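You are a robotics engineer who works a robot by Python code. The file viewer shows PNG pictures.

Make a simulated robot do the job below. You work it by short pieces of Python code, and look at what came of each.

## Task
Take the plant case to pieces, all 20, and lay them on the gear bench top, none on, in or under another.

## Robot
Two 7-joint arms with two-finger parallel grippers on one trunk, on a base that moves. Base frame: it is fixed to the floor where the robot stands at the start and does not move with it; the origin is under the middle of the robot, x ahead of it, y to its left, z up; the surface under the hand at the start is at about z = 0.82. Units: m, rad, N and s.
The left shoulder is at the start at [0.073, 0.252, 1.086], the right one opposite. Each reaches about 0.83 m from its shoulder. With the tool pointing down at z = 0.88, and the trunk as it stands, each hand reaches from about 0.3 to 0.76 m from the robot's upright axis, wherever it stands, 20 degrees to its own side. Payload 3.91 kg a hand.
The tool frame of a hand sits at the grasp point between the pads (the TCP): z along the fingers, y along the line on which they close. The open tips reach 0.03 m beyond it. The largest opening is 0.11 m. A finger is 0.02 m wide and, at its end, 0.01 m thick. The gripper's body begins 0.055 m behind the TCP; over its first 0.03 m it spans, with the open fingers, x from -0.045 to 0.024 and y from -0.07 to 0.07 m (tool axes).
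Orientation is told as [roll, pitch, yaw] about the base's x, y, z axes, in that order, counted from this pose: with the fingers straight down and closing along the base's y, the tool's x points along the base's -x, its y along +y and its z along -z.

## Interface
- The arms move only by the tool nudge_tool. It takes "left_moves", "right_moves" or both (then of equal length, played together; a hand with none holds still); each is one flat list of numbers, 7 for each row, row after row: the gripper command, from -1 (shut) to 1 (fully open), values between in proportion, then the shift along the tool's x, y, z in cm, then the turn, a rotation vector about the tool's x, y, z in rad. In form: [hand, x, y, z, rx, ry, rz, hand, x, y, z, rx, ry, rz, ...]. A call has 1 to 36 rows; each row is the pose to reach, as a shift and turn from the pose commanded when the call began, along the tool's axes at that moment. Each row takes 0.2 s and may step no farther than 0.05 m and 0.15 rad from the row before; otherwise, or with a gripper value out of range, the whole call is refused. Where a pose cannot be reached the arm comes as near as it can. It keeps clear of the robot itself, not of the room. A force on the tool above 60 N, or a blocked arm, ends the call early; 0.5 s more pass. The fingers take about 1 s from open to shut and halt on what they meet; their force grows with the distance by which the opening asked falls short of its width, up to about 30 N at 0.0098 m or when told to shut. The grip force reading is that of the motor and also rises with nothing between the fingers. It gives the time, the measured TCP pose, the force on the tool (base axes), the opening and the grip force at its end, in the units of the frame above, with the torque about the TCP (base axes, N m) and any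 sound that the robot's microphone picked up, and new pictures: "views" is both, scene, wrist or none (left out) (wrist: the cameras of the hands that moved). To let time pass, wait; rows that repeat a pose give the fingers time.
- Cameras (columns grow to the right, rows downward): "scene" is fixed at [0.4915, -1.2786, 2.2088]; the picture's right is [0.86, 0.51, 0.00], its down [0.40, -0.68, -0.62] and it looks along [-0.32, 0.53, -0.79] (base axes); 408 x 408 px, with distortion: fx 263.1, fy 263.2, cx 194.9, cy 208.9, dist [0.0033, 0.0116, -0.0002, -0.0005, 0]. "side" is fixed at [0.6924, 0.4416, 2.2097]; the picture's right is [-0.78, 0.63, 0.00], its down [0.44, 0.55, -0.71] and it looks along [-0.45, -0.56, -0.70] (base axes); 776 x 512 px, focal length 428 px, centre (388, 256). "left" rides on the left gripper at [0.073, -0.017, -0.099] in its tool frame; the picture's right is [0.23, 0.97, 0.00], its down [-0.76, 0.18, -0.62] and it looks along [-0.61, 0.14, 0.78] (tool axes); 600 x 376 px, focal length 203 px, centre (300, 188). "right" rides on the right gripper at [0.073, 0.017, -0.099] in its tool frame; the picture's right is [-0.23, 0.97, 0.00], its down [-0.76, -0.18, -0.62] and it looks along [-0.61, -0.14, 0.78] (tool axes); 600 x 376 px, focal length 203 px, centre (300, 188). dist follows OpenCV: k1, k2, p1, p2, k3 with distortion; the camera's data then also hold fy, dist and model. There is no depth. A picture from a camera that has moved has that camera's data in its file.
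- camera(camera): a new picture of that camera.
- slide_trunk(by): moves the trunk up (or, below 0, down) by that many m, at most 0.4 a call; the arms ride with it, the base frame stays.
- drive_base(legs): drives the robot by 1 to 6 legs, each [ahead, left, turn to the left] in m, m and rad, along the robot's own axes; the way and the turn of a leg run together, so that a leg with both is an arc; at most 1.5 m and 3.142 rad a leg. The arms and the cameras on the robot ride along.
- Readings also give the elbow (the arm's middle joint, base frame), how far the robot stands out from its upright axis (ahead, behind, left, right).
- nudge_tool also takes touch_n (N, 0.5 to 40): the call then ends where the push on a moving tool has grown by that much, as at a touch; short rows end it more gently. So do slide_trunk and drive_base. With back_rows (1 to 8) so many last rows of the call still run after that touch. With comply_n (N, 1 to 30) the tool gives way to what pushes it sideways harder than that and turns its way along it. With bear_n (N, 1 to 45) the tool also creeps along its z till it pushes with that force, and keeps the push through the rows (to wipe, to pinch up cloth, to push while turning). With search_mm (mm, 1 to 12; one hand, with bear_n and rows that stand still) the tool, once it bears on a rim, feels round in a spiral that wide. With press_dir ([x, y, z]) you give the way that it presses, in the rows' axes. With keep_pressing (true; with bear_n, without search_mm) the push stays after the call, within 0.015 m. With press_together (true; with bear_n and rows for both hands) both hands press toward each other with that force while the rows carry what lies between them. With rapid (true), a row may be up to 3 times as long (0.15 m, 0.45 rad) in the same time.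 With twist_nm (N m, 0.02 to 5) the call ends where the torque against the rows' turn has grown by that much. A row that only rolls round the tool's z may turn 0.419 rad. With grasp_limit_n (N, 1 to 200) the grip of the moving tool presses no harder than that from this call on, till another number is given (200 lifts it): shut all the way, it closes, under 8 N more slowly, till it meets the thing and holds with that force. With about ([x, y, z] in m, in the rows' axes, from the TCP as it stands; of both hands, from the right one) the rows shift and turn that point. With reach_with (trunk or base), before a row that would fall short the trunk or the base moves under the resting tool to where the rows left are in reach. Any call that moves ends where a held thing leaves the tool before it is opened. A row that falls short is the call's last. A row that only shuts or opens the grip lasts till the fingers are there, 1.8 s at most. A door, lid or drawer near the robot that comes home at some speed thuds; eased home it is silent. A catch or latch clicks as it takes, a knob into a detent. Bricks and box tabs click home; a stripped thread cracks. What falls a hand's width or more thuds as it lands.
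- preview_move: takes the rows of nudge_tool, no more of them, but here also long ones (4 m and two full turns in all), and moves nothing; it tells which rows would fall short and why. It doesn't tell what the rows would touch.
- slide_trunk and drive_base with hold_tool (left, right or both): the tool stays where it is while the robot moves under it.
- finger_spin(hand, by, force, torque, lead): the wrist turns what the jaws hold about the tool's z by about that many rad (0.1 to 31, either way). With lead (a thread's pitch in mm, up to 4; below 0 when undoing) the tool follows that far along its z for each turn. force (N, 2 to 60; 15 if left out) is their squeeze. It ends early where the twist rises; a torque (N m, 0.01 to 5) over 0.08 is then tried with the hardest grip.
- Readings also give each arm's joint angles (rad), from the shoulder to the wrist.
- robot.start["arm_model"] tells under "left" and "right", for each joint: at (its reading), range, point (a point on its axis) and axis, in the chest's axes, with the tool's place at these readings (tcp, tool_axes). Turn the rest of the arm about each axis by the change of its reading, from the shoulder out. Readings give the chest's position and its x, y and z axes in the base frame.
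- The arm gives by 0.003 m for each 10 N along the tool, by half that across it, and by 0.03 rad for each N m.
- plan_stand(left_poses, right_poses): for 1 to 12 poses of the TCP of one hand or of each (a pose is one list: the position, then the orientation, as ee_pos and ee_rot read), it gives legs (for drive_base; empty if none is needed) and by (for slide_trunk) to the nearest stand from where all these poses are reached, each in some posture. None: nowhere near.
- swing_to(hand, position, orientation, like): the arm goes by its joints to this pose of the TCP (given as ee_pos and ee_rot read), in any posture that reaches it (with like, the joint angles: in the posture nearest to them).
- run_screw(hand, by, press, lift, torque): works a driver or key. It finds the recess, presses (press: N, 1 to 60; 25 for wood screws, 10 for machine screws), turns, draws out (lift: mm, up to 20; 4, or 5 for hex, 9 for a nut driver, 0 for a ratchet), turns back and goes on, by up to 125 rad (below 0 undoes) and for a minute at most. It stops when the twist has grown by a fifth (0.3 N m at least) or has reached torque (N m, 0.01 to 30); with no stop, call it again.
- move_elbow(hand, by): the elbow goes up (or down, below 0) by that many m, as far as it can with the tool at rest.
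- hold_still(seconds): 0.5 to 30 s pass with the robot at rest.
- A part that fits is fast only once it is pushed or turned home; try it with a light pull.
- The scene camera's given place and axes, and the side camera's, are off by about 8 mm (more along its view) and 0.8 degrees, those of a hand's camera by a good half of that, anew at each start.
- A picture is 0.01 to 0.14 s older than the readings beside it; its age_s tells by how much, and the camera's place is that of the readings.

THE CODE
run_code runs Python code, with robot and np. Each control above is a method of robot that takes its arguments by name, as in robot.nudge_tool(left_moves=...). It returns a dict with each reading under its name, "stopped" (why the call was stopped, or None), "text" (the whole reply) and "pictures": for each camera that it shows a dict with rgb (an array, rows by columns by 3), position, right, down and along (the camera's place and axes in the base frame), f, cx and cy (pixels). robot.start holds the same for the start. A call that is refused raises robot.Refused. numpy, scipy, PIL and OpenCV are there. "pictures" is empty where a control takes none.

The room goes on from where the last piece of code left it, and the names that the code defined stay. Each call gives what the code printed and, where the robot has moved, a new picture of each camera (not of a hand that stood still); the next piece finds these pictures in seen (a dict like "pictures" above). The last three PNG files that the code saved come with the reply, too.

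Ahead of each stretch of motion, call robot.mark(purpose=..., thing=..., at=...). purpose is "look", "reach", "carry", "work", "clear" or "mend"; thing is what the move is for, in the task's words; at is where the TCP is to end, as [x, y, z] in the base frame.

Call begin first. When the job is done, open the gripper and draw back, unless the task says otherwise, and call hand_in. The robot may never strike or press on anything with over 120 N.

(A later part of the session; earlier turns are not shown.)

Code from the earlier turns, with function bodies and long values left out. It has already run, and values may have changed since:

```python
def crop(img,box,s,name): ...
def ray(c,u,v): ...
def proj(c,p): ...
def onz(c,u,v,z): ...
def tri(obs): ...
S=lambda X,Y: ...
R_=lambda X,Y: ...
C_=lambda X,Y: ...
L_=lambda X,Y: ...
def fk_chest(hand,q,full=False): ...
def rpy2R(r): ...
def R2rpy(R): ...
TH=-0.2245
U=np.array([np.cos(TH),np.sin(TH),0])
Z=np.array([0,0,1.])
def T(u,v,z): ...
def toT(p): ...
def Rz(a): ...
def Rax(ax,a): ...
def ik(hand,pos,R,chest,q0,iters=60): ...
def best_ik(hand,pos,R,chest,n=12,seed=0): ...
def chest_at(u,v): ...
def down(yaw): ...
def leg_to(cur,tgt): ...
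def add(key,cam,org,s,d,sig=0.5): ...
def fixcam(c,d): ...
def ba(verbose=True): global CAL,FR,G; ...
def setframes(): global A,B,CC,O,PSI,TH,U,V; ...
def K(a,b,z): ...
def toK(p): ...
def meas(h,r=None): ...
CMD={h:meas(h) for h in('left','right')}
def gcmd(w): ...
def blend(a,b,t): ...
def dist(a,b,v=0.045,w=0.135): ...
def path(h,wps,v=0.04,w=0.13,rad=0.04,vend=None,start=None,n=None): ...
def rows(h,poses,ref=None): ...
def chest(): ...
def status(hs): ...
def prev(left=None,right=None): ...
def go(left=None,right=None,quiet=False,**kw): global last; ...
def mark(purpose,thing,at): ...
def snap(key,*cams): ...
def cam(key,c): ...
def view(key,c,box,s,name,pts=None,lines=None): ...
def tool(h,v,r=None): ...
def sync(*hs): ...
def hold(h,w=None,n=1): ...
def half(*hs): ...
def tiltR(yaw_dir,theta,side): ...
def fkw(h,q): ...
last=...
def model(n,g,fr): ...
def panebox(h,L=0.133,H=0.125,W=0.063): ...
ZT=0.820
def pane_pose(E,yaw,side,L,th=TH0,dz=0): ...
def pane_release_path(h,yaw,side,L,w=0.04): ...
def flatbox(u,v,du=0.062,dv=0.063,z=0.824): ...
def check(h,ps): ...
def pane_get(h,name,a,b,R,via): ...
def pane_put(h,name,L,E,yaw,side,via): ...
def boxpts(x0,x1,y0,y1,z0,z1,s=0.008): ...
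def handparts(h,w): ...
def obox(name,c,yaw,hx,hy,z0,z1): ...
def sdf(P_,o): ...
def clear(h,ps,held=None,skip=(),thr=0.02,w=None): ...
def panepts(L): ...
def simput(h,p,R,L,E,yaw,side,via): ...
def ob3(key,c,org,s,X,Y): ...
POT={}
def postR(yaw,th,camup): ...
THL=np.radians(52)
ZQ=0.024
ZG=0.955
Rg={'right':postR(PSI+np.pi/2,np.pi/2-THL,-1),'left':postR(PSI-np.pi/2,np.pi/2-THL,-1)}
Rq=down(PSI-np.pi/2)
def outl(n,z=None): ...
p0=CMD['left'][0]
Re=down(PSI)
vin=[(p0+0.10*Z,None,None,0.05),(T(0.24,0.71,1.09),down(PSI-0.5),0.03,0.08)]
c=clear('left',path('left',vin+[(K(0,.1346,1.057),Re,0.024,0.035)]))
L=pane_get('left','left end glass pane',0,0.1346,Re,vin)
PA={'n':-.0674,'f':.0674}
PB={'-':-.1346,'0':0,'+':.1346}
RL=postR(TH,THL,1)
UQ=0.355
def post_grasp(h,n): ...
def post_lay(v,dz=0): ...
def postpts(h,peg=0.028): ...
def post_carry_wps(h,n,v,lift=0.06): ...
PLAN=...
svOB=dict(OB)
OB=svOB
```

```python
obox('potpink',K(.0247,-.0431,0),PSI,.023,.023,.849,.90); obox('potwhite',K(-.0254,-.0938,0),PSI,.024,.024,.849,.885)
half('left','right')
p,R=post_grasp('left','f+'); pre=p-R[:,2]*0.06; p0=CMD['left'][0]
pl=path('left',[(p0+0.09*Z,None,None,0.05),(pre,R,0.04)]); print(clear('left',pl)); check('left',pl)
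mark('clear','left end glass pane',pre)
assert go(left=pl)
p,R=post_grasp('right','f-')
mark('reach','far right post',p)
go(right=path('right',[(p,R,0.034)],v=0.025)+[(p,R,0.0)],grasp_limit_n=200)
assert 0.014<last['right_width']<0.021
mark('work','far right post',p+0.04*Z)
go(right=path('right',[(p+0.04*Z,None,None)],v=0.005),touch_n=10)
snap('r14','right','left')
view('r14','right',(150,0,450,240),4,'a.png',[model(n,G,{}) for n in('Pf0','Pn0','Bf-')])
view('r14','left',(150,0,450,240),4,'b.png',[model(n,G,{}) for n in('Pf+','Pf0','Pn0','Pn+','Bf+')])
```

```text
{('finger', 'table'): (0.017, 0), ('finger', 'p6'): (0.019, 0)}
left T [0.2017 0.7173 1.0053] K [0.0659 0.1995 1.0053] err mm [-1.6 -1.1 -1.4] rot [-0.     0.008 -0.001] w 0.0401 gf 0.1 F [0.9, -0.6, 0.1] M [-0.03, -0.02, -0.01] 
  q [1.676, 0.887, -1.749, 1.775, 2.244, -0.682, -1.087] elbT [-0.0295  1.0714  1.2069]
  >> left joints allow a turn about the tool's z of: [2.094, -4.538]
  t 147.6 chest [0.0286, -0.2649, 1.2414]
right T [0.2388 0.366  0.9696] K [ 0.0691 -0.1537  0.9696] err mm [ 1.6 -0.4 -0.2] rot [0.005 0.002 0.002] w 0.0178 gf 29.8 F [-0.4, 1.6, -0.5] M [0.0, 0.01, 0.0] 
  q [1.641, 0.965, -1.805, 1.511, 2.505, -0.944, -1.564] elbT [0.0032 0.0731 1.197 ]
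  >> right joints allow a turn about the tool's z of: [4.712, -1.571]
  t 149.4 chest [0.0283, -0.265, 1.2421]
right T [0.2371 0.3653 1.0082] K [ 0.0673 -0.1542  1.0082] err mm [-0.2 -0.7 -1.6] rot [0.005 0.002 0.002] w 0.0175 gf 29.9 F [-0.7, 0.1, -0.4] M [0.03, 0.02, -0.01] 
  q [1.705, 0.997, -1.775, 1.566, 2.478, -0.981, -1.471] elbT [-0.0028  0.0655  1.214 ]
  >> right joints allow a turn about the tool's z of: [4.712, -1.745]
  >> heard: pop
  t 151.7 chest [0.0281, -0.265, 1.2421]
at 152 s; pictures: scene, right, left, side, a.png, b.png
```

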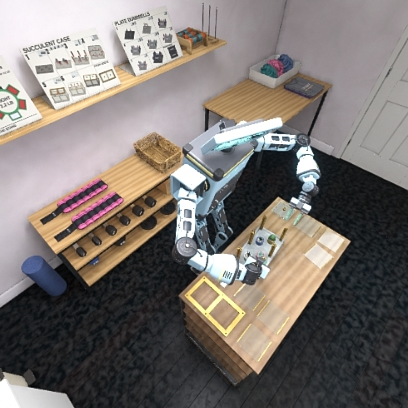

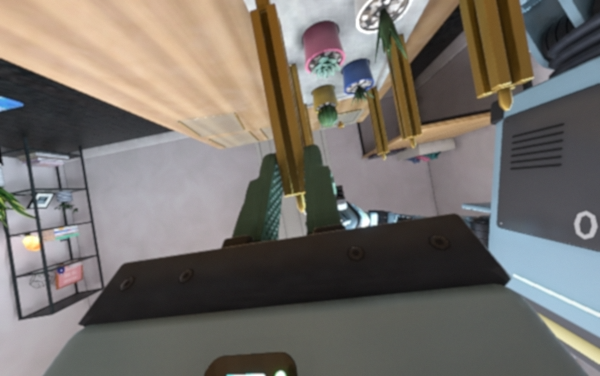

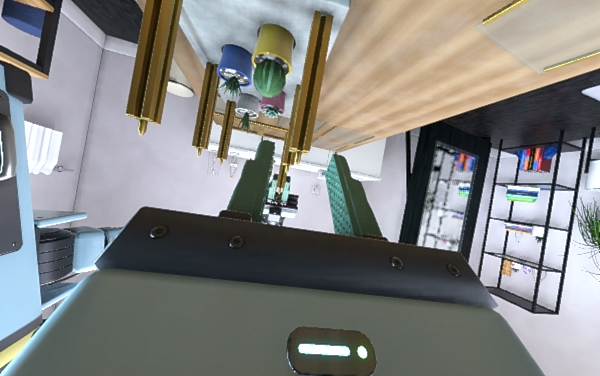

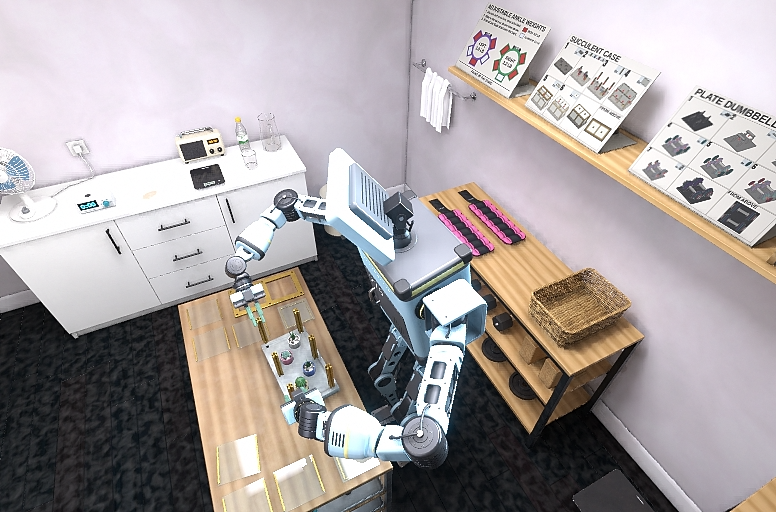

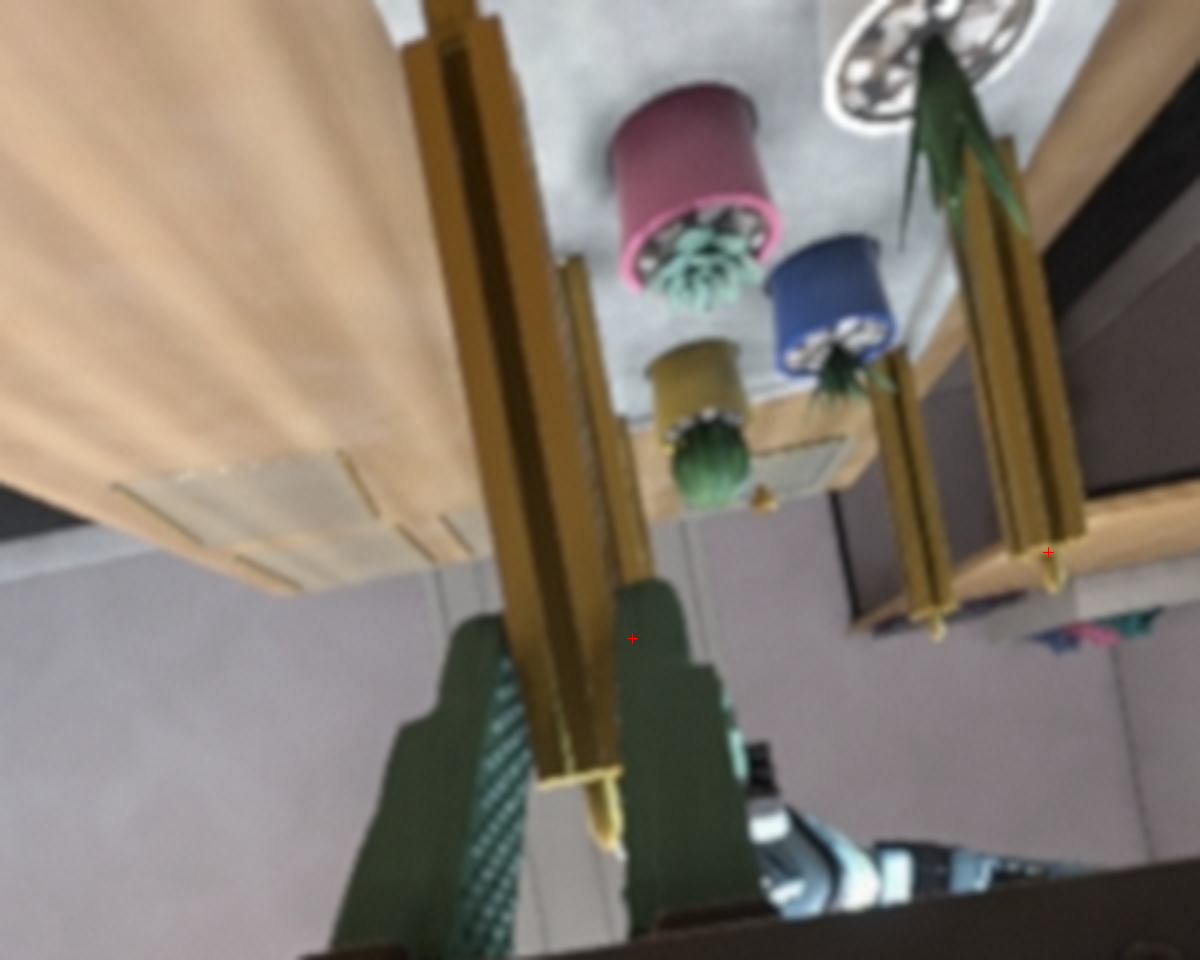

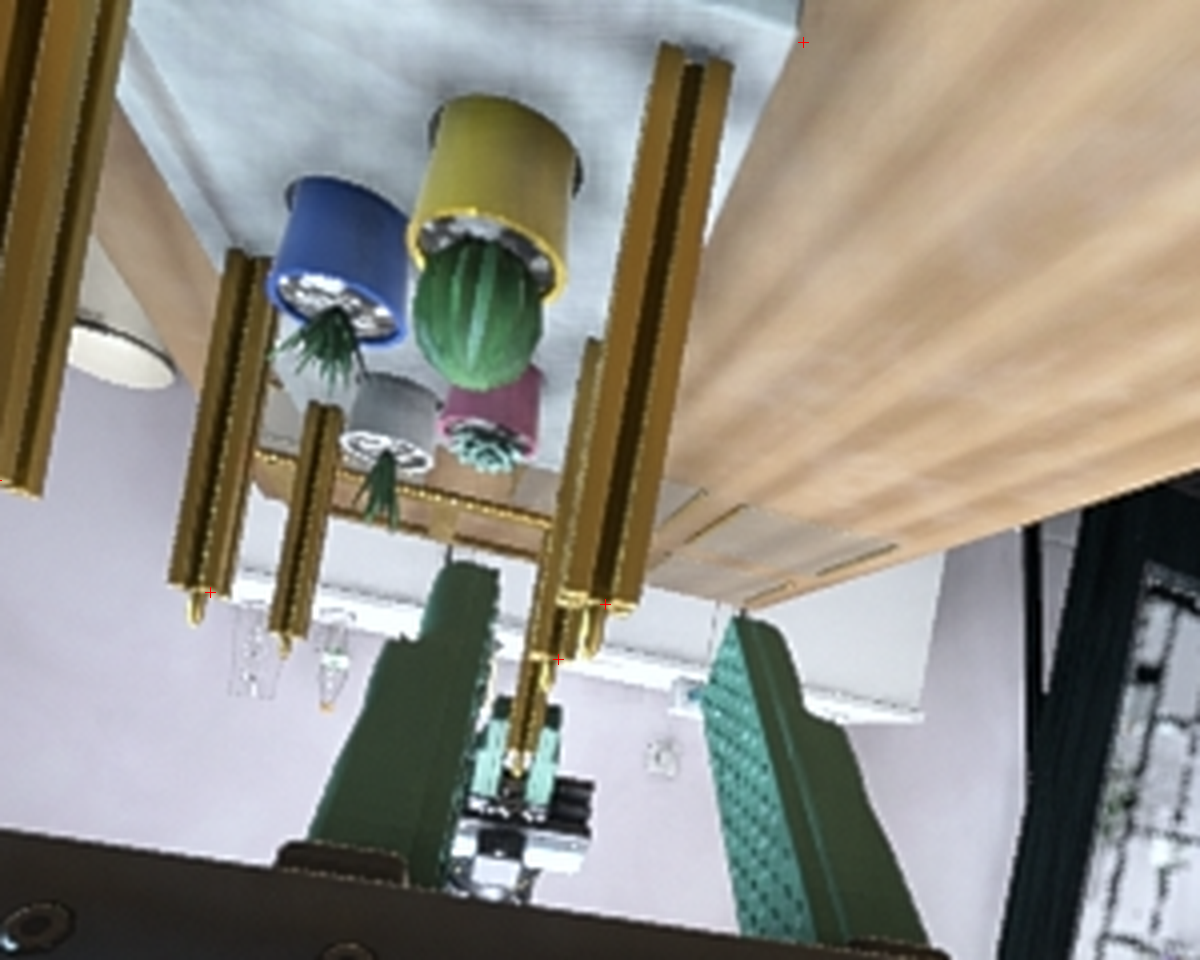

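```python
def post_put(h,n,v,name):
    half(h); OB.pop('post'+n,None)
    ps=path(h,post_carry_wps(h,n,v,lift=0.075 if n[0]=='f' else 0.135),v=0.036)
    c=clear(h,ps,postpts(h)); print(len(ps),c); assert all(x[0]>0.004 for x in c.values()); check(h,ps)
    pl=post_lay(v); mark('carry',name,pl)
    assert go(**{h:ps})
    go(**{h:path(h,[(pl-0.008*Z,None,None)],v=0.003)},touch_n=2.5)
    q=tool(h,(0,0,ZQ)); print('Q',toT(q))
    assert last['stopped'] and abs(q[2]-0.830)<0.005
    obox('L'+n,T(UQ+0.048,v,0),TH,.086,.009,ZT,ZT+.018)
post_put('right','f-',0.365,'far right post')
snap('r15','right','scene')
view('r15','scene',(220,240,330,340),8,'a.png',None,[outl('Lf-')])
```

```text
21 {('held', 'base'): (0.017, 0), ('finger', 'table'): (0.008, 20), ('held', 'table'): (0.01, 20)}
right T [0.3402 0.3654 0.8583] K [ 0.1699 -0.1641  0.8583] err mm [0.  0.4 0.4] rot [-0.002  0.003 -0.   ] w 0.0175 gf 30.3 F [-0.2, -0.4, -2.2] M [0.01, 0.04, -0.01] 
  q [1.726, 0.588, -2.185, 1.548, 0.63, -0.766, -1.478] elbT [0.0797 0.1697 1.1995]
  >> right joints allow a turn about the tool's z of: [6.109, -1.745]
  t 156.2 chest [0.0291, -0.2659, 1.2412]
right T [0.3412 0.365  0.8504] K [ 0.1709 -0.1646  0.8504] err mm [0. 0. 0.] rot [0. 0. 0.] w 0.0175 gf 30.2 F [0.0, 1.1, 0.2] M [0.02, 0.01, -0.01] 
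  q [1.703, 0.579, -2.182, 1.524, 0.614, -0.756, -1.471] elbT [0.0781 0.1743 1.1926]
  >> right joints allow a turn about the tool's z of: [6.109, -1.92]
  >> stopped in row 6 (right hand): the force on the tool changed by as much as was asked; the commanded pose now lies on the row's line, as far along as the tool got
  t 158.0 chest [0.0291, -0.2657, 1.2411]
Q [0.3559 0.365  0.8315]
at 158 s; pictures: scene, right, side, a.png
```

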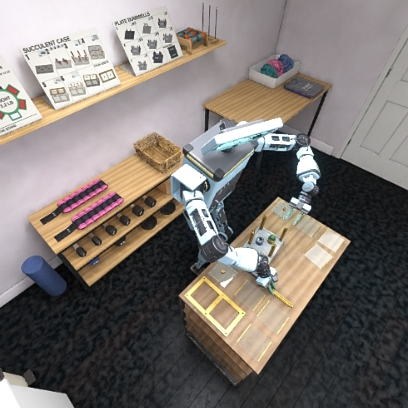

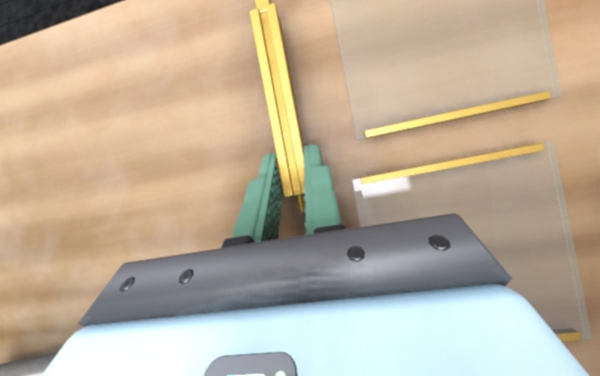

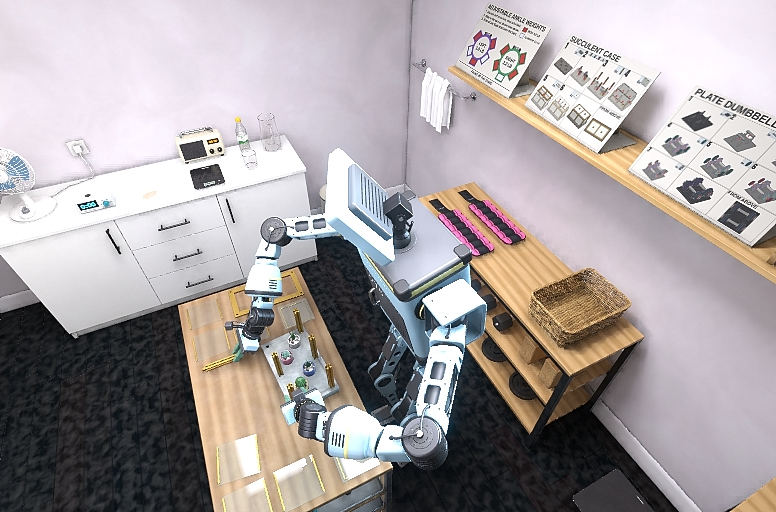

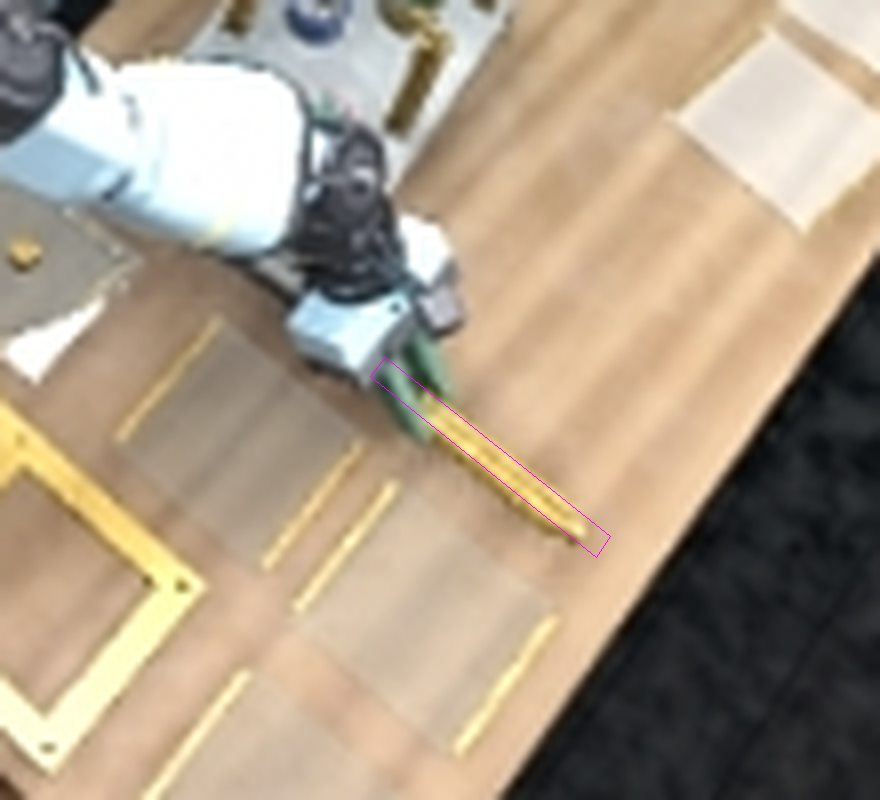

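```python
def let_go(h,name,w):
    p0,R0_=CMD[h]; mark('clear',name,p0+0.05*Z)
    go(**{h:[(p0,R0_,w)]},quiet=True)
def post_get_path(h,n):
    p0,R0_=CMD[h]; p,R=post_grasp(h,n); pre=p-R[:,2]*0.055
    if np.linalg.norm(p0-pre)<0.02: return path(h,[(p,R,0.034)],v=0.025)
    mid=blend((p0,R0_,0),(pre,R,0),0.55)
    return path(h,[(p0+0.07*Z,None,None,0.04),(np.r_[mid[0][:2],1.05],mid[1],0.038,0.07),(pre+0.015*Z,R,0.038,0.03),(p,R,0.034,0,0.025)])
def post_get(h,n,name,ps=None):
    p,R=post_grasp(h,n); ps=ps or post_get_path(h,n)
    c=clear(h,ps[1:]); print(len(ps),c); assert all(x[0]>0.005 for x in c.values()); check(h,ps)
    mark('reach',name,p)
    assert go(**{h:ps+[(p,R,0.0)]},grasp_limit_n=200)
    assert 0.014<last[h+'_width']<0.021
    mark('work',name,p+0.022*Z)
    assert go(**{h:path(h,[(p+0.022*Z,None,None)],v=0.005)},touch_n=14)
    assert 0.014<last[h+'_width']<0.021 and last[h+'_ft_force'][2]>-4
_pp=postpts
def postpts(h,peg=0.016): return _pp(h,peg)
let_go('right','far right post',0.032)
post_get('right','n-','near right post')
post_put('right','n-',0.417,'near right post')
snap('r16','right','scene')
view('r16','scene',(220,220,330,340),7,'a.png',None,[outl('Lf-'),outl('Ln-')])
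```

```text
21 {('finger', 'postn-'): (0.008, 19), ('finger', 'plantwhite'): (0.016, 19)}
right T [0.1031 0.3522 0.9673] K [-0.0673 -0.1544  0.9673] err mm [-0.  -0.9 -2.5] rot [-0.003 -0.005 -0.001] w 0.0176 gf 30.5 F [6.5, 0.2, 0.6] M [0.05, 0.1, 0.11] 
  q [1.772, 1.286, -2.042, 2.04, 2.365, -0.71, -1.487] elbT [-0.0847  0.0139  1.2213]
  >> right joints allow a turn about the tool's z of: [4.712, -1.571]
  t 164.0 chest [0.0298, -0.2657, 1.2422]
right T [0.0992 0.3532 0.9889] K [-0.0711 -0.1531  0.9889] err mm [-3.6  0.9 -2.9] rot [-0.003 -0.004 -0.002] w 0.0176 gf 29.9 F [-0.3, 0.5, -1.5] M [-0.04, 0.01, -0.01] 
  q [1.813, 1.316, -2.018, 2.079, 2.342, -0.75, -1.417] elbT [-0.0947  0.0098  1.2249]
  >> right joints allow a turn about the tool's z of: [4.538, -1.571]
  >> heard: pop
  t 165.6 chest [0.0273, -0.2648, 1.2412]
26 {('held', 'base'): (0.011, 0), ('held', 'potwhite'): (0.013, 1), ('finger', 'table'): (0.008, 25), ('held', 'table'): (0.01, 25)}
right T [0.3426 0.4174 0.8553] K [ 0.1773 -0.1126  0.8553] err mm [ 2.4 -0.2 -2.6] rot [-0.001 -0.005  0.005] w 0.0176 gf 30.0 F [-0.6, 0.1, -0.7] M [0.02, 0.05, 0.01] 
  q [1.712, 0.459, -2.182, 1.499, 0.649, -0.812, -1.421] elbT [0.0934 0.2096 1.1959]
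  >> right joints allow a turn about the tool's z of: [5.934, -1.92]
  t 171.2 chest [0.0276, -0.2649, 1.2409]
right T [0.3405 0.4163 0.85  ] K [ 0.1751 -0.1135  0.85  ] err mm [0. 0. 0.] rot [0. 0. 0.] w 0.0176 gf 30.5 F [0.7, -0.2, 0.0] M [-0.02, 0.06, 0.02] 
  q [1.696, 0.456, -2.18, 1.487, 0.637, -0.806, -1.415] elbT [0.0949 0.2107 1.1887]
  >> right joints allow a turn about the tool's z of: [5.934, -1.92]
  >> stopped in row 5 (right hand): the force on the tool changed by as much as was asked; the commanded pose now lies on the row's line, as far along as the tool got
  t 172.8 chest [0.0274, -0.2648, 1.2409]
Q [0.3554 0.4163 0.8312]
at 173 s; pictures: scene, right, side, a.png
```

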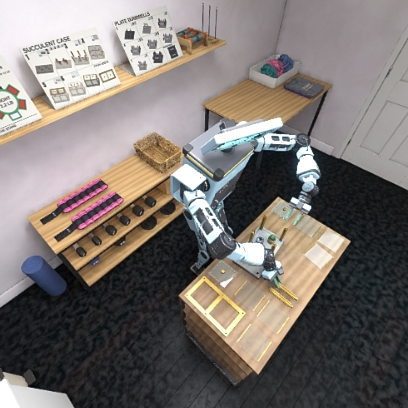

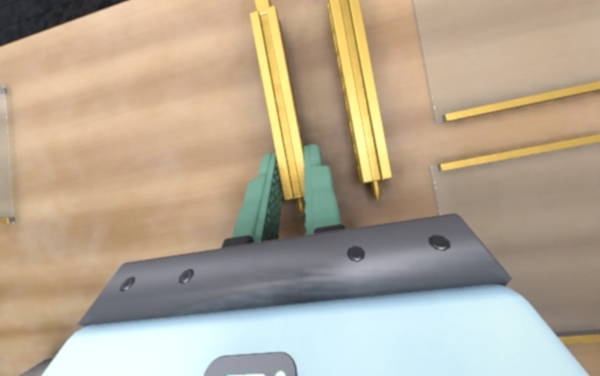

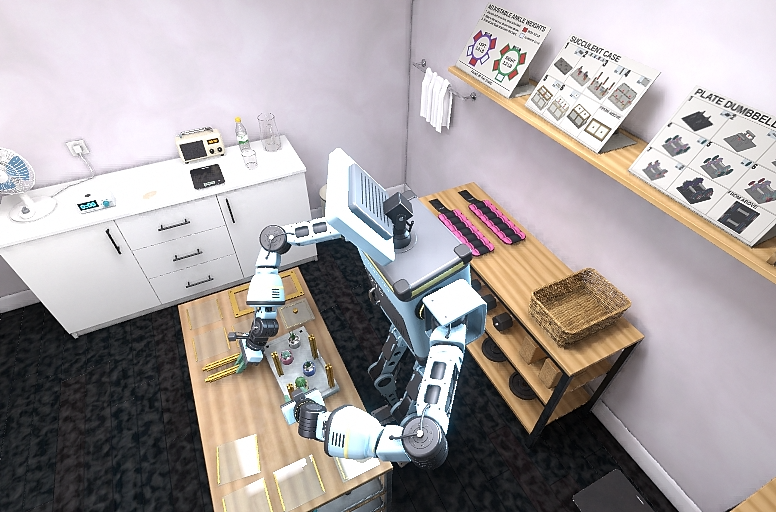

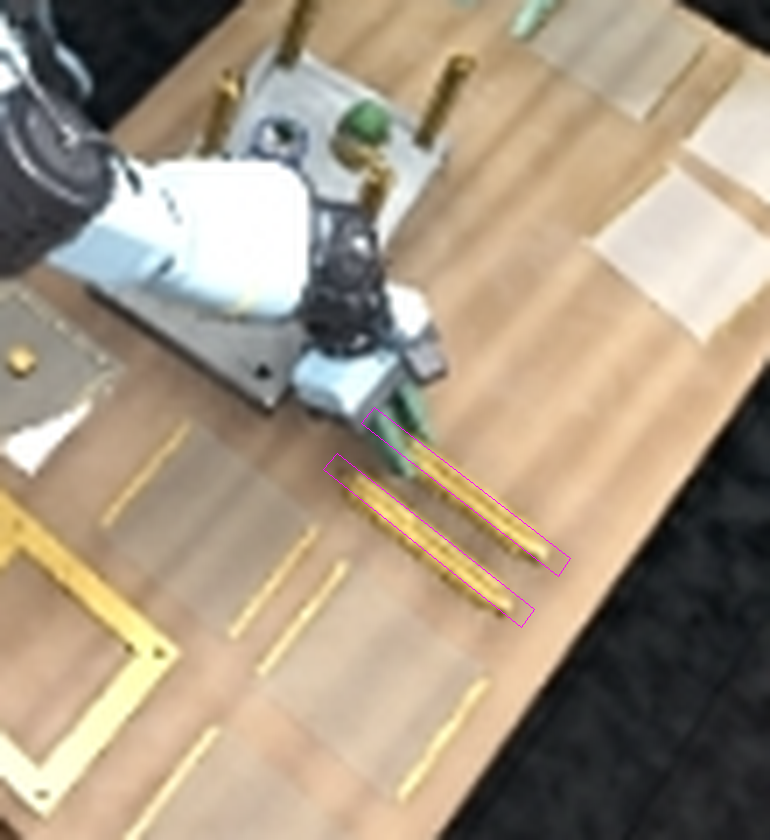

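```python
_go=go
def go(left=None,right=None,quiet=False,**kw):
    before={h:CMD[h] for h in CMD}
    ok=_go(left,right,quiet,**kw)
    if last['stopped'] and "row's line" in last['text']:
        for h,ps in(('left',left),('right',right)):
            if ps:
                m=meas(h); a=before[h][0]; d=ps[-1][0]-a; d/=np.linalg.norm(d)
                b=blend((a+d*((m[0]-a)@d),ps[-1][1],0),m+(0,),0.35); CMD[h]=(b[0],b[1])
    return ok
def half(*hs):
    for h in hs:
        m=meas(h); b=blend(CMD[h]+(0,),m+(0,),0.35); CMD[h]=(b[0],b[1])
b=blend((CMD['right'][0],RL,0),CMD['right']+(0,),0.5); CMD['right']=(b[0],b[1])
let_go('right','near right post',0.032)
post_get('right','f0','far middle post')
post_put('right','f0',0.469,'far middle post')
snap('r17','right','scene')
view('r17','scene',(220,220,330,340),7,'a.png',None,[outl('Lf-'),outl('Ln-'),outl('Lf0')])
```

```text
21 {('finger', 'postf0'): (0.008, 19)}
right T [0.2249 0.4992 0.9681] K [ 0.0681 -0.0198  0.9681] err mm [ 0.5 -0.9 -1.7] rot [0.    0.005 0.008] w 0.0177 gf 30.1 F [-1.3, -0.1, -0.9] M [-0.06, 0.01, 0.09] 
  q [1.585, 0.747, -1.721, 1.616, 2.279, -0.731, -1.223] elbT [0.0471 0.1278 1.1764]
  >> right joints allow a turn about the tool's z of: [4.538, -1.92]
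  t 178.3 chest [0.0269, -0.2647, 1.2411]
right T [0.2244 0.4993 0.9906] K [ 0.0675 -0.0196  0.9906] err mm [ 0.  -0.7 -1.2] rot [-0.     0.004  0.005] w 0.0175 gf 30.2 F [0.5, -0.4, -0.4] M [-0.02, 0.01, 0.01] 
  q [1.649, 0.761, -1.744, 1.655, 2.295, -0.733, -1.187] elbT [0.0503 0.125  1.195 ]
  >> right joints allow a turn about the tool's z of: [4.538, -1.92]
  >> heard: pop
  t 180.0 chest [0.0277, -0.2648, 1.2408]
21 {('held', 'base'): (0.012, 0), ('held', 'potpink'): (0.015, 0), ('finger', 'table'): (0.008, 20), ('held', 'table'): (0.01, 20)}
right T [0.3405 0.4703 0.8583] K [ 0.1803 -0.0596  0.8583] err mm [0.6 1.2 0.4] rot [-0.002 -0.004  0.002] w 0.0175 gf 29.6 F [-0.8, 0.2, -0.3] M [0.02, 0.05, 0.0] 
  q [1.682, 0.339, -2.14, 1.433, 0.695, -0.874, -1.419] elbT [0.1012 0.2489 1.1856]
  >> right joints allow a turn about the tool's z of: [5.76, -1.92]
  t 184.8 chest [0.0282, -0.2647, 1.2415]
right T [0.3415 0.4703 0.8497] K [ 0.1813 -0.0598  0.8497] err mm [0. 0. 0.] rot [0. 0. 0.] w 0.0175 gf 30.1 F [0.4, -0.3, 0.6] M [0.01, 0.08, -0.03] 
  q [1.663, 0.33, -2.142, 1.41, 0.682, -0.866, -1.414] elbT [0.1012 0.2489 1.1778]
  >> right joints allow a turn about the tool's z of: [5.76, -1.92]
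  >> stopped in row 6 (right hand): the force on the tool changed by as much as was asked; the commanded pose now lies on the row's line, as far along as the tool got
  t 186.6 chest [0.028, -0.2646, 1.2414]
Q [0.3563 0.4702 0.8309]
at 187 s; pictures: scene, right, side, a.png
```

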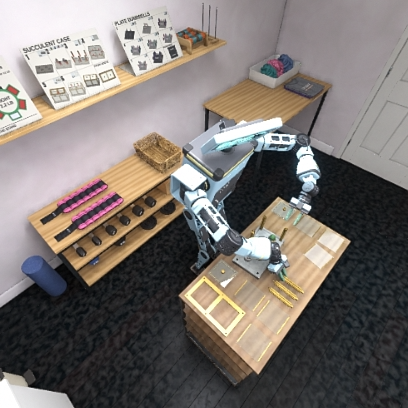

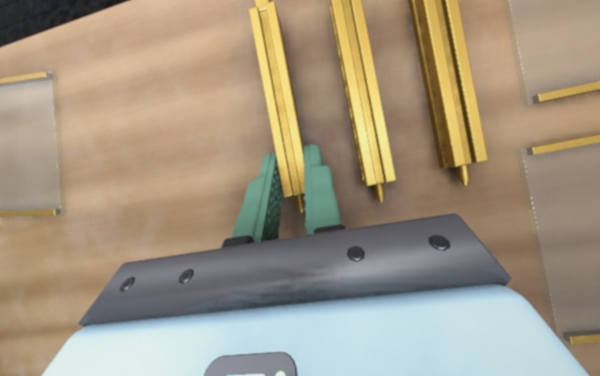

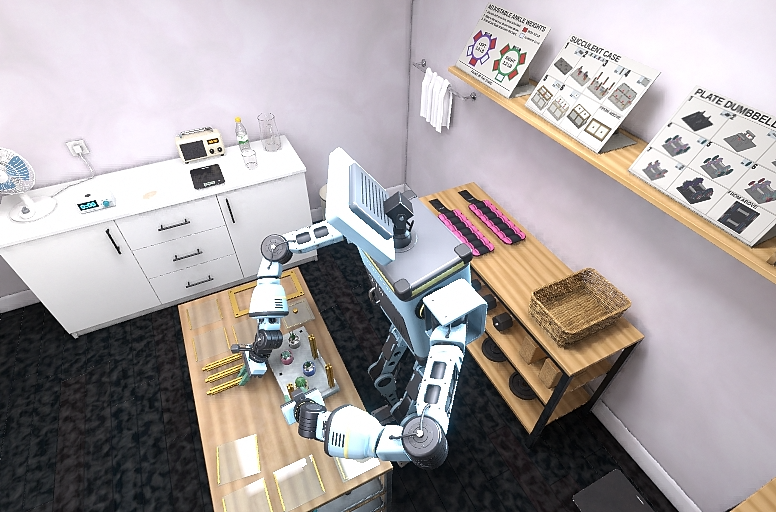

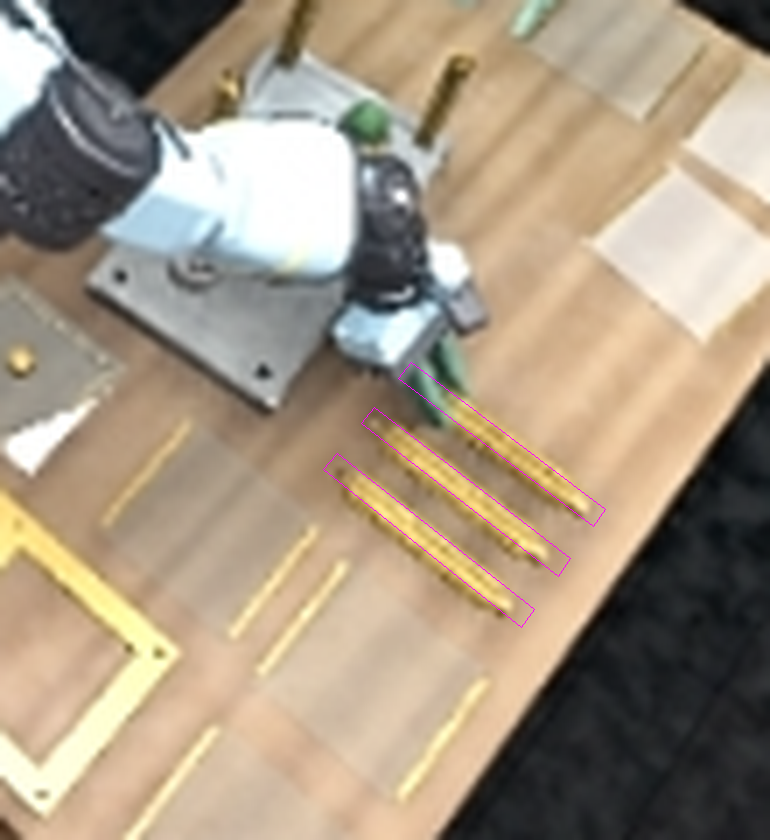

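```python
let_go('right','far middle post',0.032)
p0=CMD['right'][0]; dst=T(0.22,0.18,1.10)
pr=path('right',[(p0+0.11*Z,None,None,0.05),(dst,postR(TH,np.radians(70),1),0.11)]); c=clear('right',pr[1:]); print(c); check('right',pr)
assert all(x[0]>0.005 for x in c.values())
mark('clear','far middle post',dst)
assert go(right=pr)
half('left')
post_get('left','f+','far left post')
post_put('left','f+',0.625,'far left post')
snap('l6','left','scene')
view('l6','scene',(220,200,340,330),7,'a.png',None,[outl('Lf-'),outl('Ln-'),outl('Lf0'),outl('Lf+')])
```

```text
{}
right T [0.2215 0.1795 1.0999] K [ 0.0339 -0.3376  1.0999] err mm [ 1.4 -0.8 -0.1] rot [ 0.001 -0.004  0.003] w 0.1085 gf 0.0 F [0.8, -1.2, 0.2] M [0.01, 0.0, -0.03] 
  q [2.37, 1.304, -2.11, 1.974, 1.484, -1.26, -2.424] elbT [-0.1024  0.0101  1.2842]
  >> right joints allow a turn about the tool's z of: [5.411, -0.524]
  t 190.3 chest [0.0278, -0.2646, 1.2417]
5 {('finger', 'postf+'): (0.008, 3)}
left T [0.2081 0.6712 0.9688] K [0.0678 0.153  0.9688] err mm [ 0.3 -0.6 -1. ] rot [-0.     0.003  0.001] w 0.0178 gf 30.3 F [2.5, 0.5, -0.4] M [-0.02, 0.09, -0.03] 
  q [1.602, 0.749, -1.765, 1.707, 2.176, -0.586, -1.045] elbT [0.0016 1.0393 1.1818]
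  >> left joints allow a turn about the tool's z of: [2.094, -4.538]
  t 192.1 chest [0.0281, -0.2645, 1.2417]
left T [0.2074 0.6704 0.9897] K [0.0671 0.1523 0.9897] err mm [-0.5 -1.2 -2.1] rot [ 0.     0.006 -0.001] w 0.0178 gf 29.7 F [-0.1, 0.2, -0.4] M [0.08, -0.04, 0.02] 
  q [1.66, 0.759, -1.78, 1.738, 2.19, -0.597, -1.012] elbT [-0.0009  1.0408  1.1967]
  >> left joints allow a turn about the tool's z of: [2.094, -4.363]
  >> heard: pop
  t 193.8 chest [0.0279, -0.2646, 1.2418]
22 {('held', 'base'): (0.012, 0), ('held', 'potochre'): (0.017, 1), ('finger', 'table'): (0.008, 21), ('held', 'table'): (0.01, 21)}
left T [0.339  0.6238 0.8583] K [0.1936 0.0932 0.8583] err mm [-1.4 -0.9  0.4] rot [0.003 0.003 0.005] w 0.0178 gf 30.3 F [0.4, 0.4, -0.9] M [0.05, 0.06, -0.03] 
  q [1.691, 0.058, -2.203, 1.225, 0.841, -0.813, -1.463] elbT [0.0859 0.8338 1.1879]
  >> left joints allow a turn about the tool's z of: [1.745, -5.585]
  t 198.8 chest [0.0279, -0.2646, 1.2417]
left T [0.3394 0.6245 0.8494] K [0.194  0.0939 0.8494] err mm [0. 0. 0.] rot [0. 0. 0.] w 0.0178 gf 30.5 F [0.0, -0.6, 0.2] M [0.01, 0.07, 0.0] 
  q [1.639, 0.07, -2.138, 1.196, 0.801, -0.836, -1.506] elbT [0.079  0.8362 1.1673]
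  >> left joints allow a turn about the tool's z of: [1.745, -5.585]
  >> stopped in row 6 (left hand): the force on the tool changed by as much as was asked; the commanded pose now lies on the row's line, as far along as the tool got
  t 200.6 chest [0.0281, -0.2646, 1.2414]
Q [0.3541 0.6245 0.8304]
at 201 s; pictures: scene, right, left, side, a.png
```

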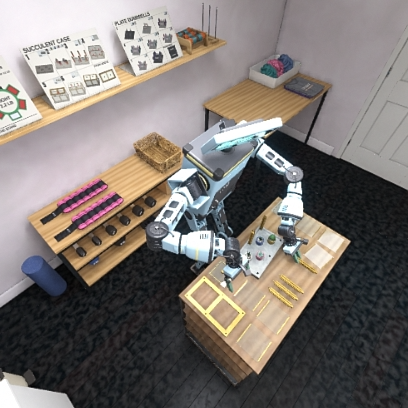

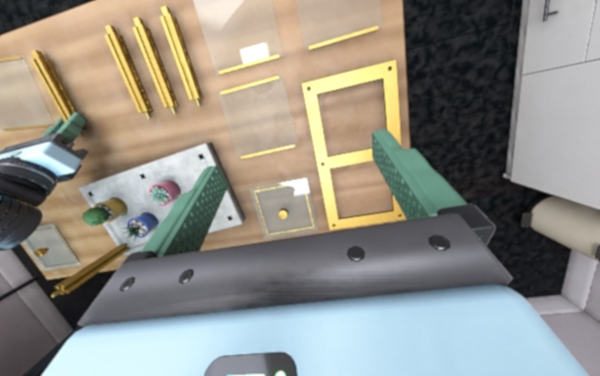

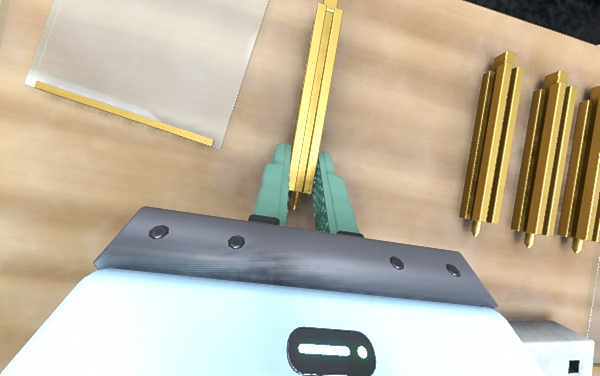

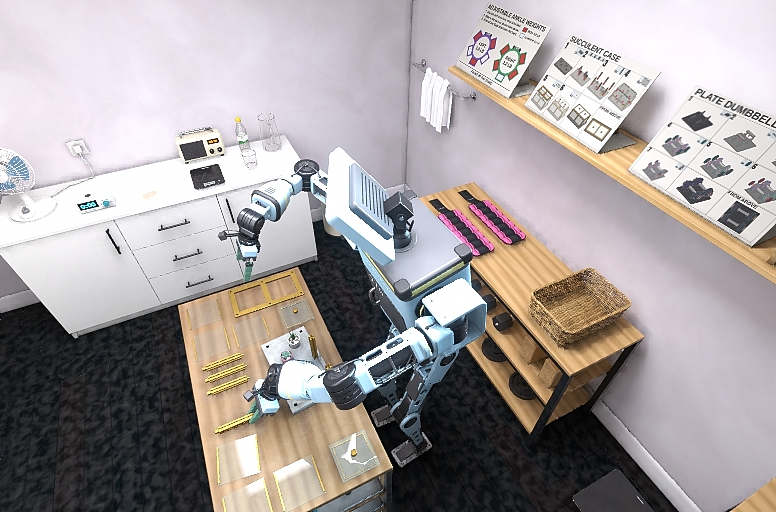

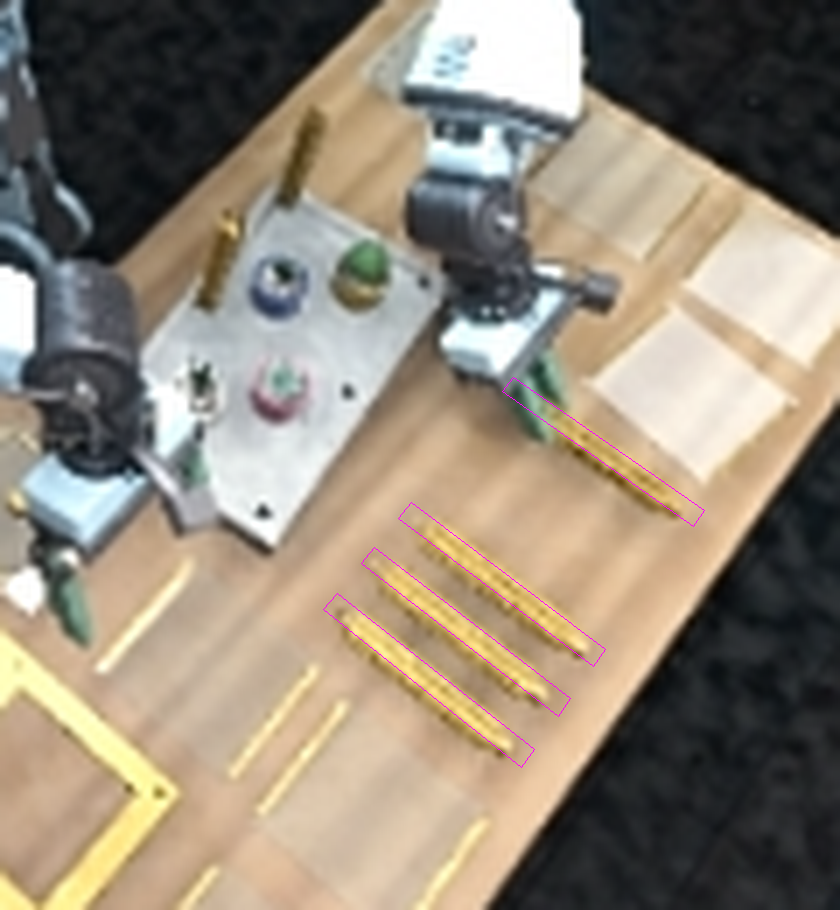

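```python
let_go('left','far left post',0.032)
post_get('left','n+','near left post')
post_put('left','n+',0.573,'near left post')
```

```text
22 {('finger', 'postn+'): (0.008, 20)}
left T [0.074  0.6608 0.9694] K [-0.0667  0.1555  0.9694] err mm [ 1.   1.9 -0.4] rot [-0.001 -0.002 -0.001] w 0.0174 gf 29.8 F [0.1, -0.1, -0.1] M [-0.02, 0.01, -0.01] 
  q [1.531, 0.942, -1.798, 2.211, 1.522, -0.443, -0.438] elbT [-0.0504  1.0846  1.1746]
  >> left joints allow a turn about the tool's z of: [2.618, -3.491]
  t 206.3 chest [0.0282, -0.2646, 1.2412]
left T [0.0729 0.6581 0.9922] K [-0.068   0.153   0.9922] err mm [-0.6 -0.5  0.4] rot [-0.001 -0.003 -0.   ] w 0.0175 gf 29.8 F [0.9, 0.0, -0.5] M [0.04, -0.02, -0.01] 
  q [1.567, 0.953, -1.768, 2.248, 1.531, -0.48, -0.393] elbT [-0.0512  1.0868  1.1823]
  >> left joints allow a turn about the tool's z of: [2.618, -3.316]
  >> heard: pop
  t 208.1 chest [0.0284, -0.2647, 1.2412]
27 {('held', 'base'): (0.013, 0), ('finger', 'table'): (0.008, 26), ('held', 'table'): (0.01, 26)}
left T [0.341  0.5748 0.8569] K [0.1908 0.0443 0.8569] err mm [ 1.2  1.6 -1. ] rot [0.002 0.001 0.002] w 0.0175 gf 30.3 F [0.1, -0.6, -0.1] M [0.03, 0.07, -0.01] 
  q [1.627, -0.058, -2.128, 1.082, 0.873, -0.859, -1.539] elbT [0.081  0.793  1.1688]
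  >> left joints allow a turn about the tool's z of: [1.571, -5.411]
  t 214.0 chest [0.0278, -0.2645, 1.2419]
left T [0.3401 0.5738 0.8496] K [0.1899 0.0434 0.8496] err mm [0. 0. 0.] rot [0. 0. 0.] w 0.0175 gf 30.2 F [0.6, 1.0, -0.4] M [0.01, 0.06, 0.0] 
  q [1.607, -0.066, -2.129, 1.052, 0.867, -0.846, -1.545] elbT [0.0762 0.79   1.1613]
  >> left joints allow a turn about the tool's z of: [1.571, -5.411]
  >> stopped in row 5 (left hand): the force on the tool changed by as much as was asked; the commanded pose now lies on the row's line, as far along as the tool got
  t 215.5 chest [0.0277, -0.2646, 1.2419]
Q [0.3549 0.5738 0.8307]
at 215 s; pictures: scene, left, side
```

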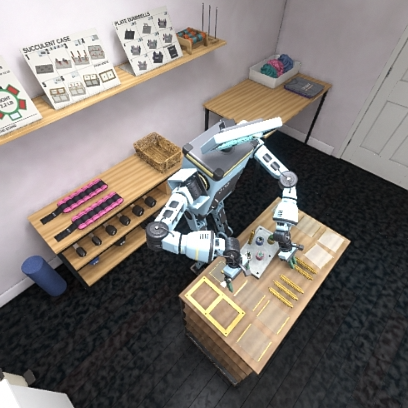

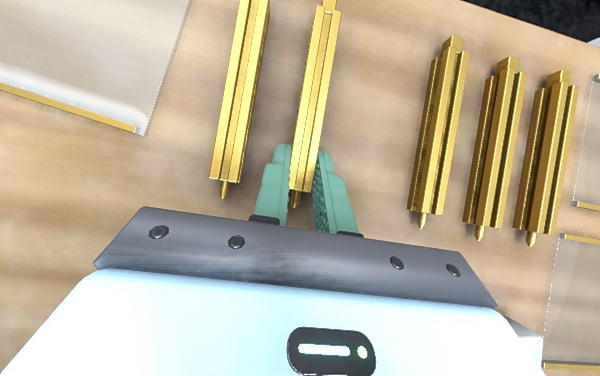

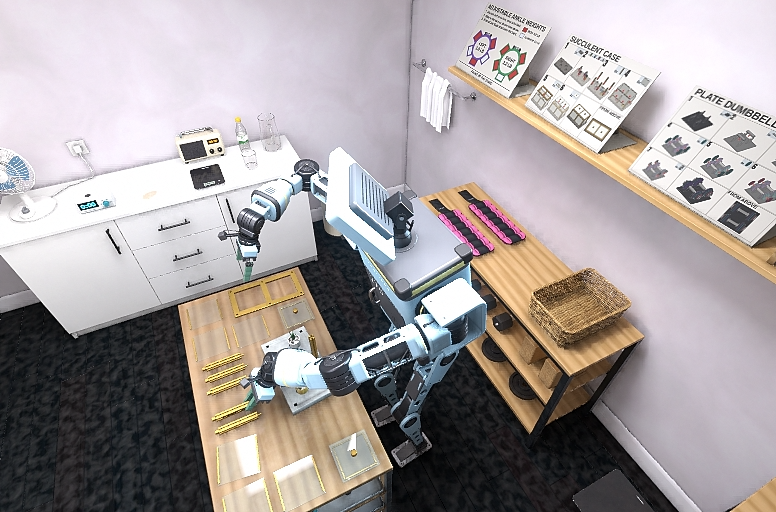

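```python
let_go('left','near left post',0.032)
post_get('left','n0','near middle post')
post_put('left','n0',0.5215,'near middle post')
snap('l7','left','right','scene')
```

```text
22 {('finger', 'postn0'): (0.008, 20)}
left T [0.0854 0.5262 0.9715] K [-0.0683  0.0205  0.9715] err mm [-0.6  1.7  1.7] rot [-0.     0.002  0.001] w 0.0177 gf 29.6 F [2.3, -1.3, -0.4] M [-0.03, -0.06, 0.02] 
  q [1.372, 0.529, -1.606, 2.058, 1.107, -0.616, 0.033] elbT [0.0214 0.9773 1.1123]
  >> left joints allow a turn about the tool's z of: [5.76, -3.665]
  t 221.2 chest [0.0282, -0.2646, 1.2419]
left T [0.0856 0.5246 0.9938] K [-0.0682  0.0189  0.9938] err mm [-0.8  0.1  2. ] rot [ 0.    -0.001  0.001] w 0.0176 gf 30.3 F [-0.1, -0.2, -1.1] M [0.02, 0.03, -0.03] 
  q [1.41, 0.532, -1.578, 2.091, 1.141, -0.654, 0.054] elbT [0.0242 0.9799 1.1257]
  >> left joints allow a turn about the tool's z of: [5.934, -3.665]
  >> heard: pop
  t 223.0 chest [0.0278, -0.2645, 1.2419]
27 {('held', 'base'): (0.013, 0), ('held', 'potblue'): (0.016, 0), ('finger', 'table'): (0.008, 26), ('held', 'table'): (0.01, 26)}
left T [0.3396 0.5228 0.8573] K [ 0.1844 -0.0074  0.8573] err mm [-0.3  1.4 -0.6] rot [ 0.002 -0.001 -0.002] w 0.0176 gf 29.3 F [0.0, -0.1, -1.4] M [0.03, 0.09, 0.0] 
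  q [1.564, -0.201, -2.08, 0.892, 0.911, -0.88, -1.623] elbT [0.0673 0.7467 1.1525]
  >> left joints allow a turn about the tool's z of: [1.396, -5.236]
  t 229.0 chest [0.0279, -0.2637, 1.2431]
left T [0.341 0.522 0.85 ] K [ 0.1858 -0.0083  0.85  ] err mm [0. 0. 0.] rot [0. 0. 0.] w 0.0176 gf 30.2 F [-0.9, -0.1, 0.1] M [-0.04, 0.04, 0.03] 
  q [1.541, -0.211, -2.082, 0.853, 0.906, -0.864, -1.637] elbT [0.0621 0.7426 1.146 ]
  >> left joints allow a turn about the tool's z of: [1.396, -5.236]
  >> stopped in row 6 (left hand): the force on the tool changed by as much as was asked; the commanded pose now lies on the row's line, as far along as the tool got
  t 230.7 chest [0.0278, -0.2635, 1.243]
Q [0.3558 0.522  0.8311]
at 231 s; pictures: scene, left, side
```

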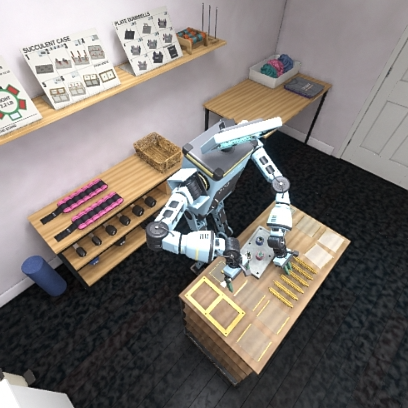

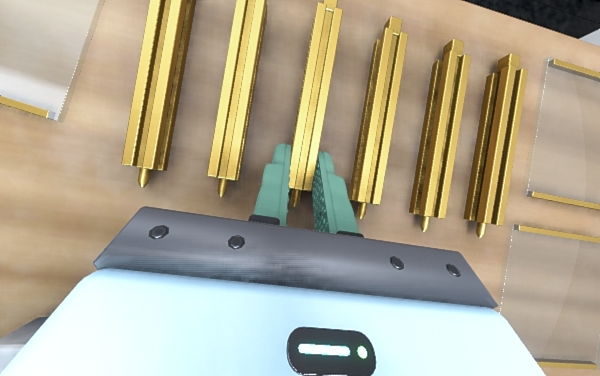

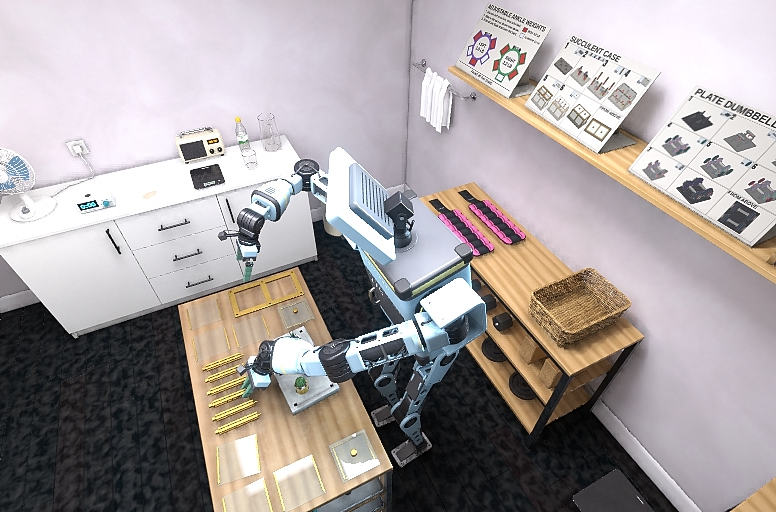

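```python
wl=lambda n:[[K(POT[n][0],POT[n][1],z) for z in(.849,.96)]]
tick=lambda n:[K(POT[n][0],POT[n][1],z) for z in np.arange(.85,.961,.01)]
view('l3','right',(330,0,420,110),9,'a.png',tick('white'),wl('white'))
view('r14','left',(200,10,310,140),8,'b.png',tick('white')+tick('ochre')+tick('blue'))
view('l7','right',(60,130,260,270),6,'c.png',[K(*POT[n]) for n in POT]+[model(n,G,{}) for n in('Bf-','Bf+','Bn-','Bn+')])
```

```text
at 231 s; pictures: a.png, b.png, c.png
```

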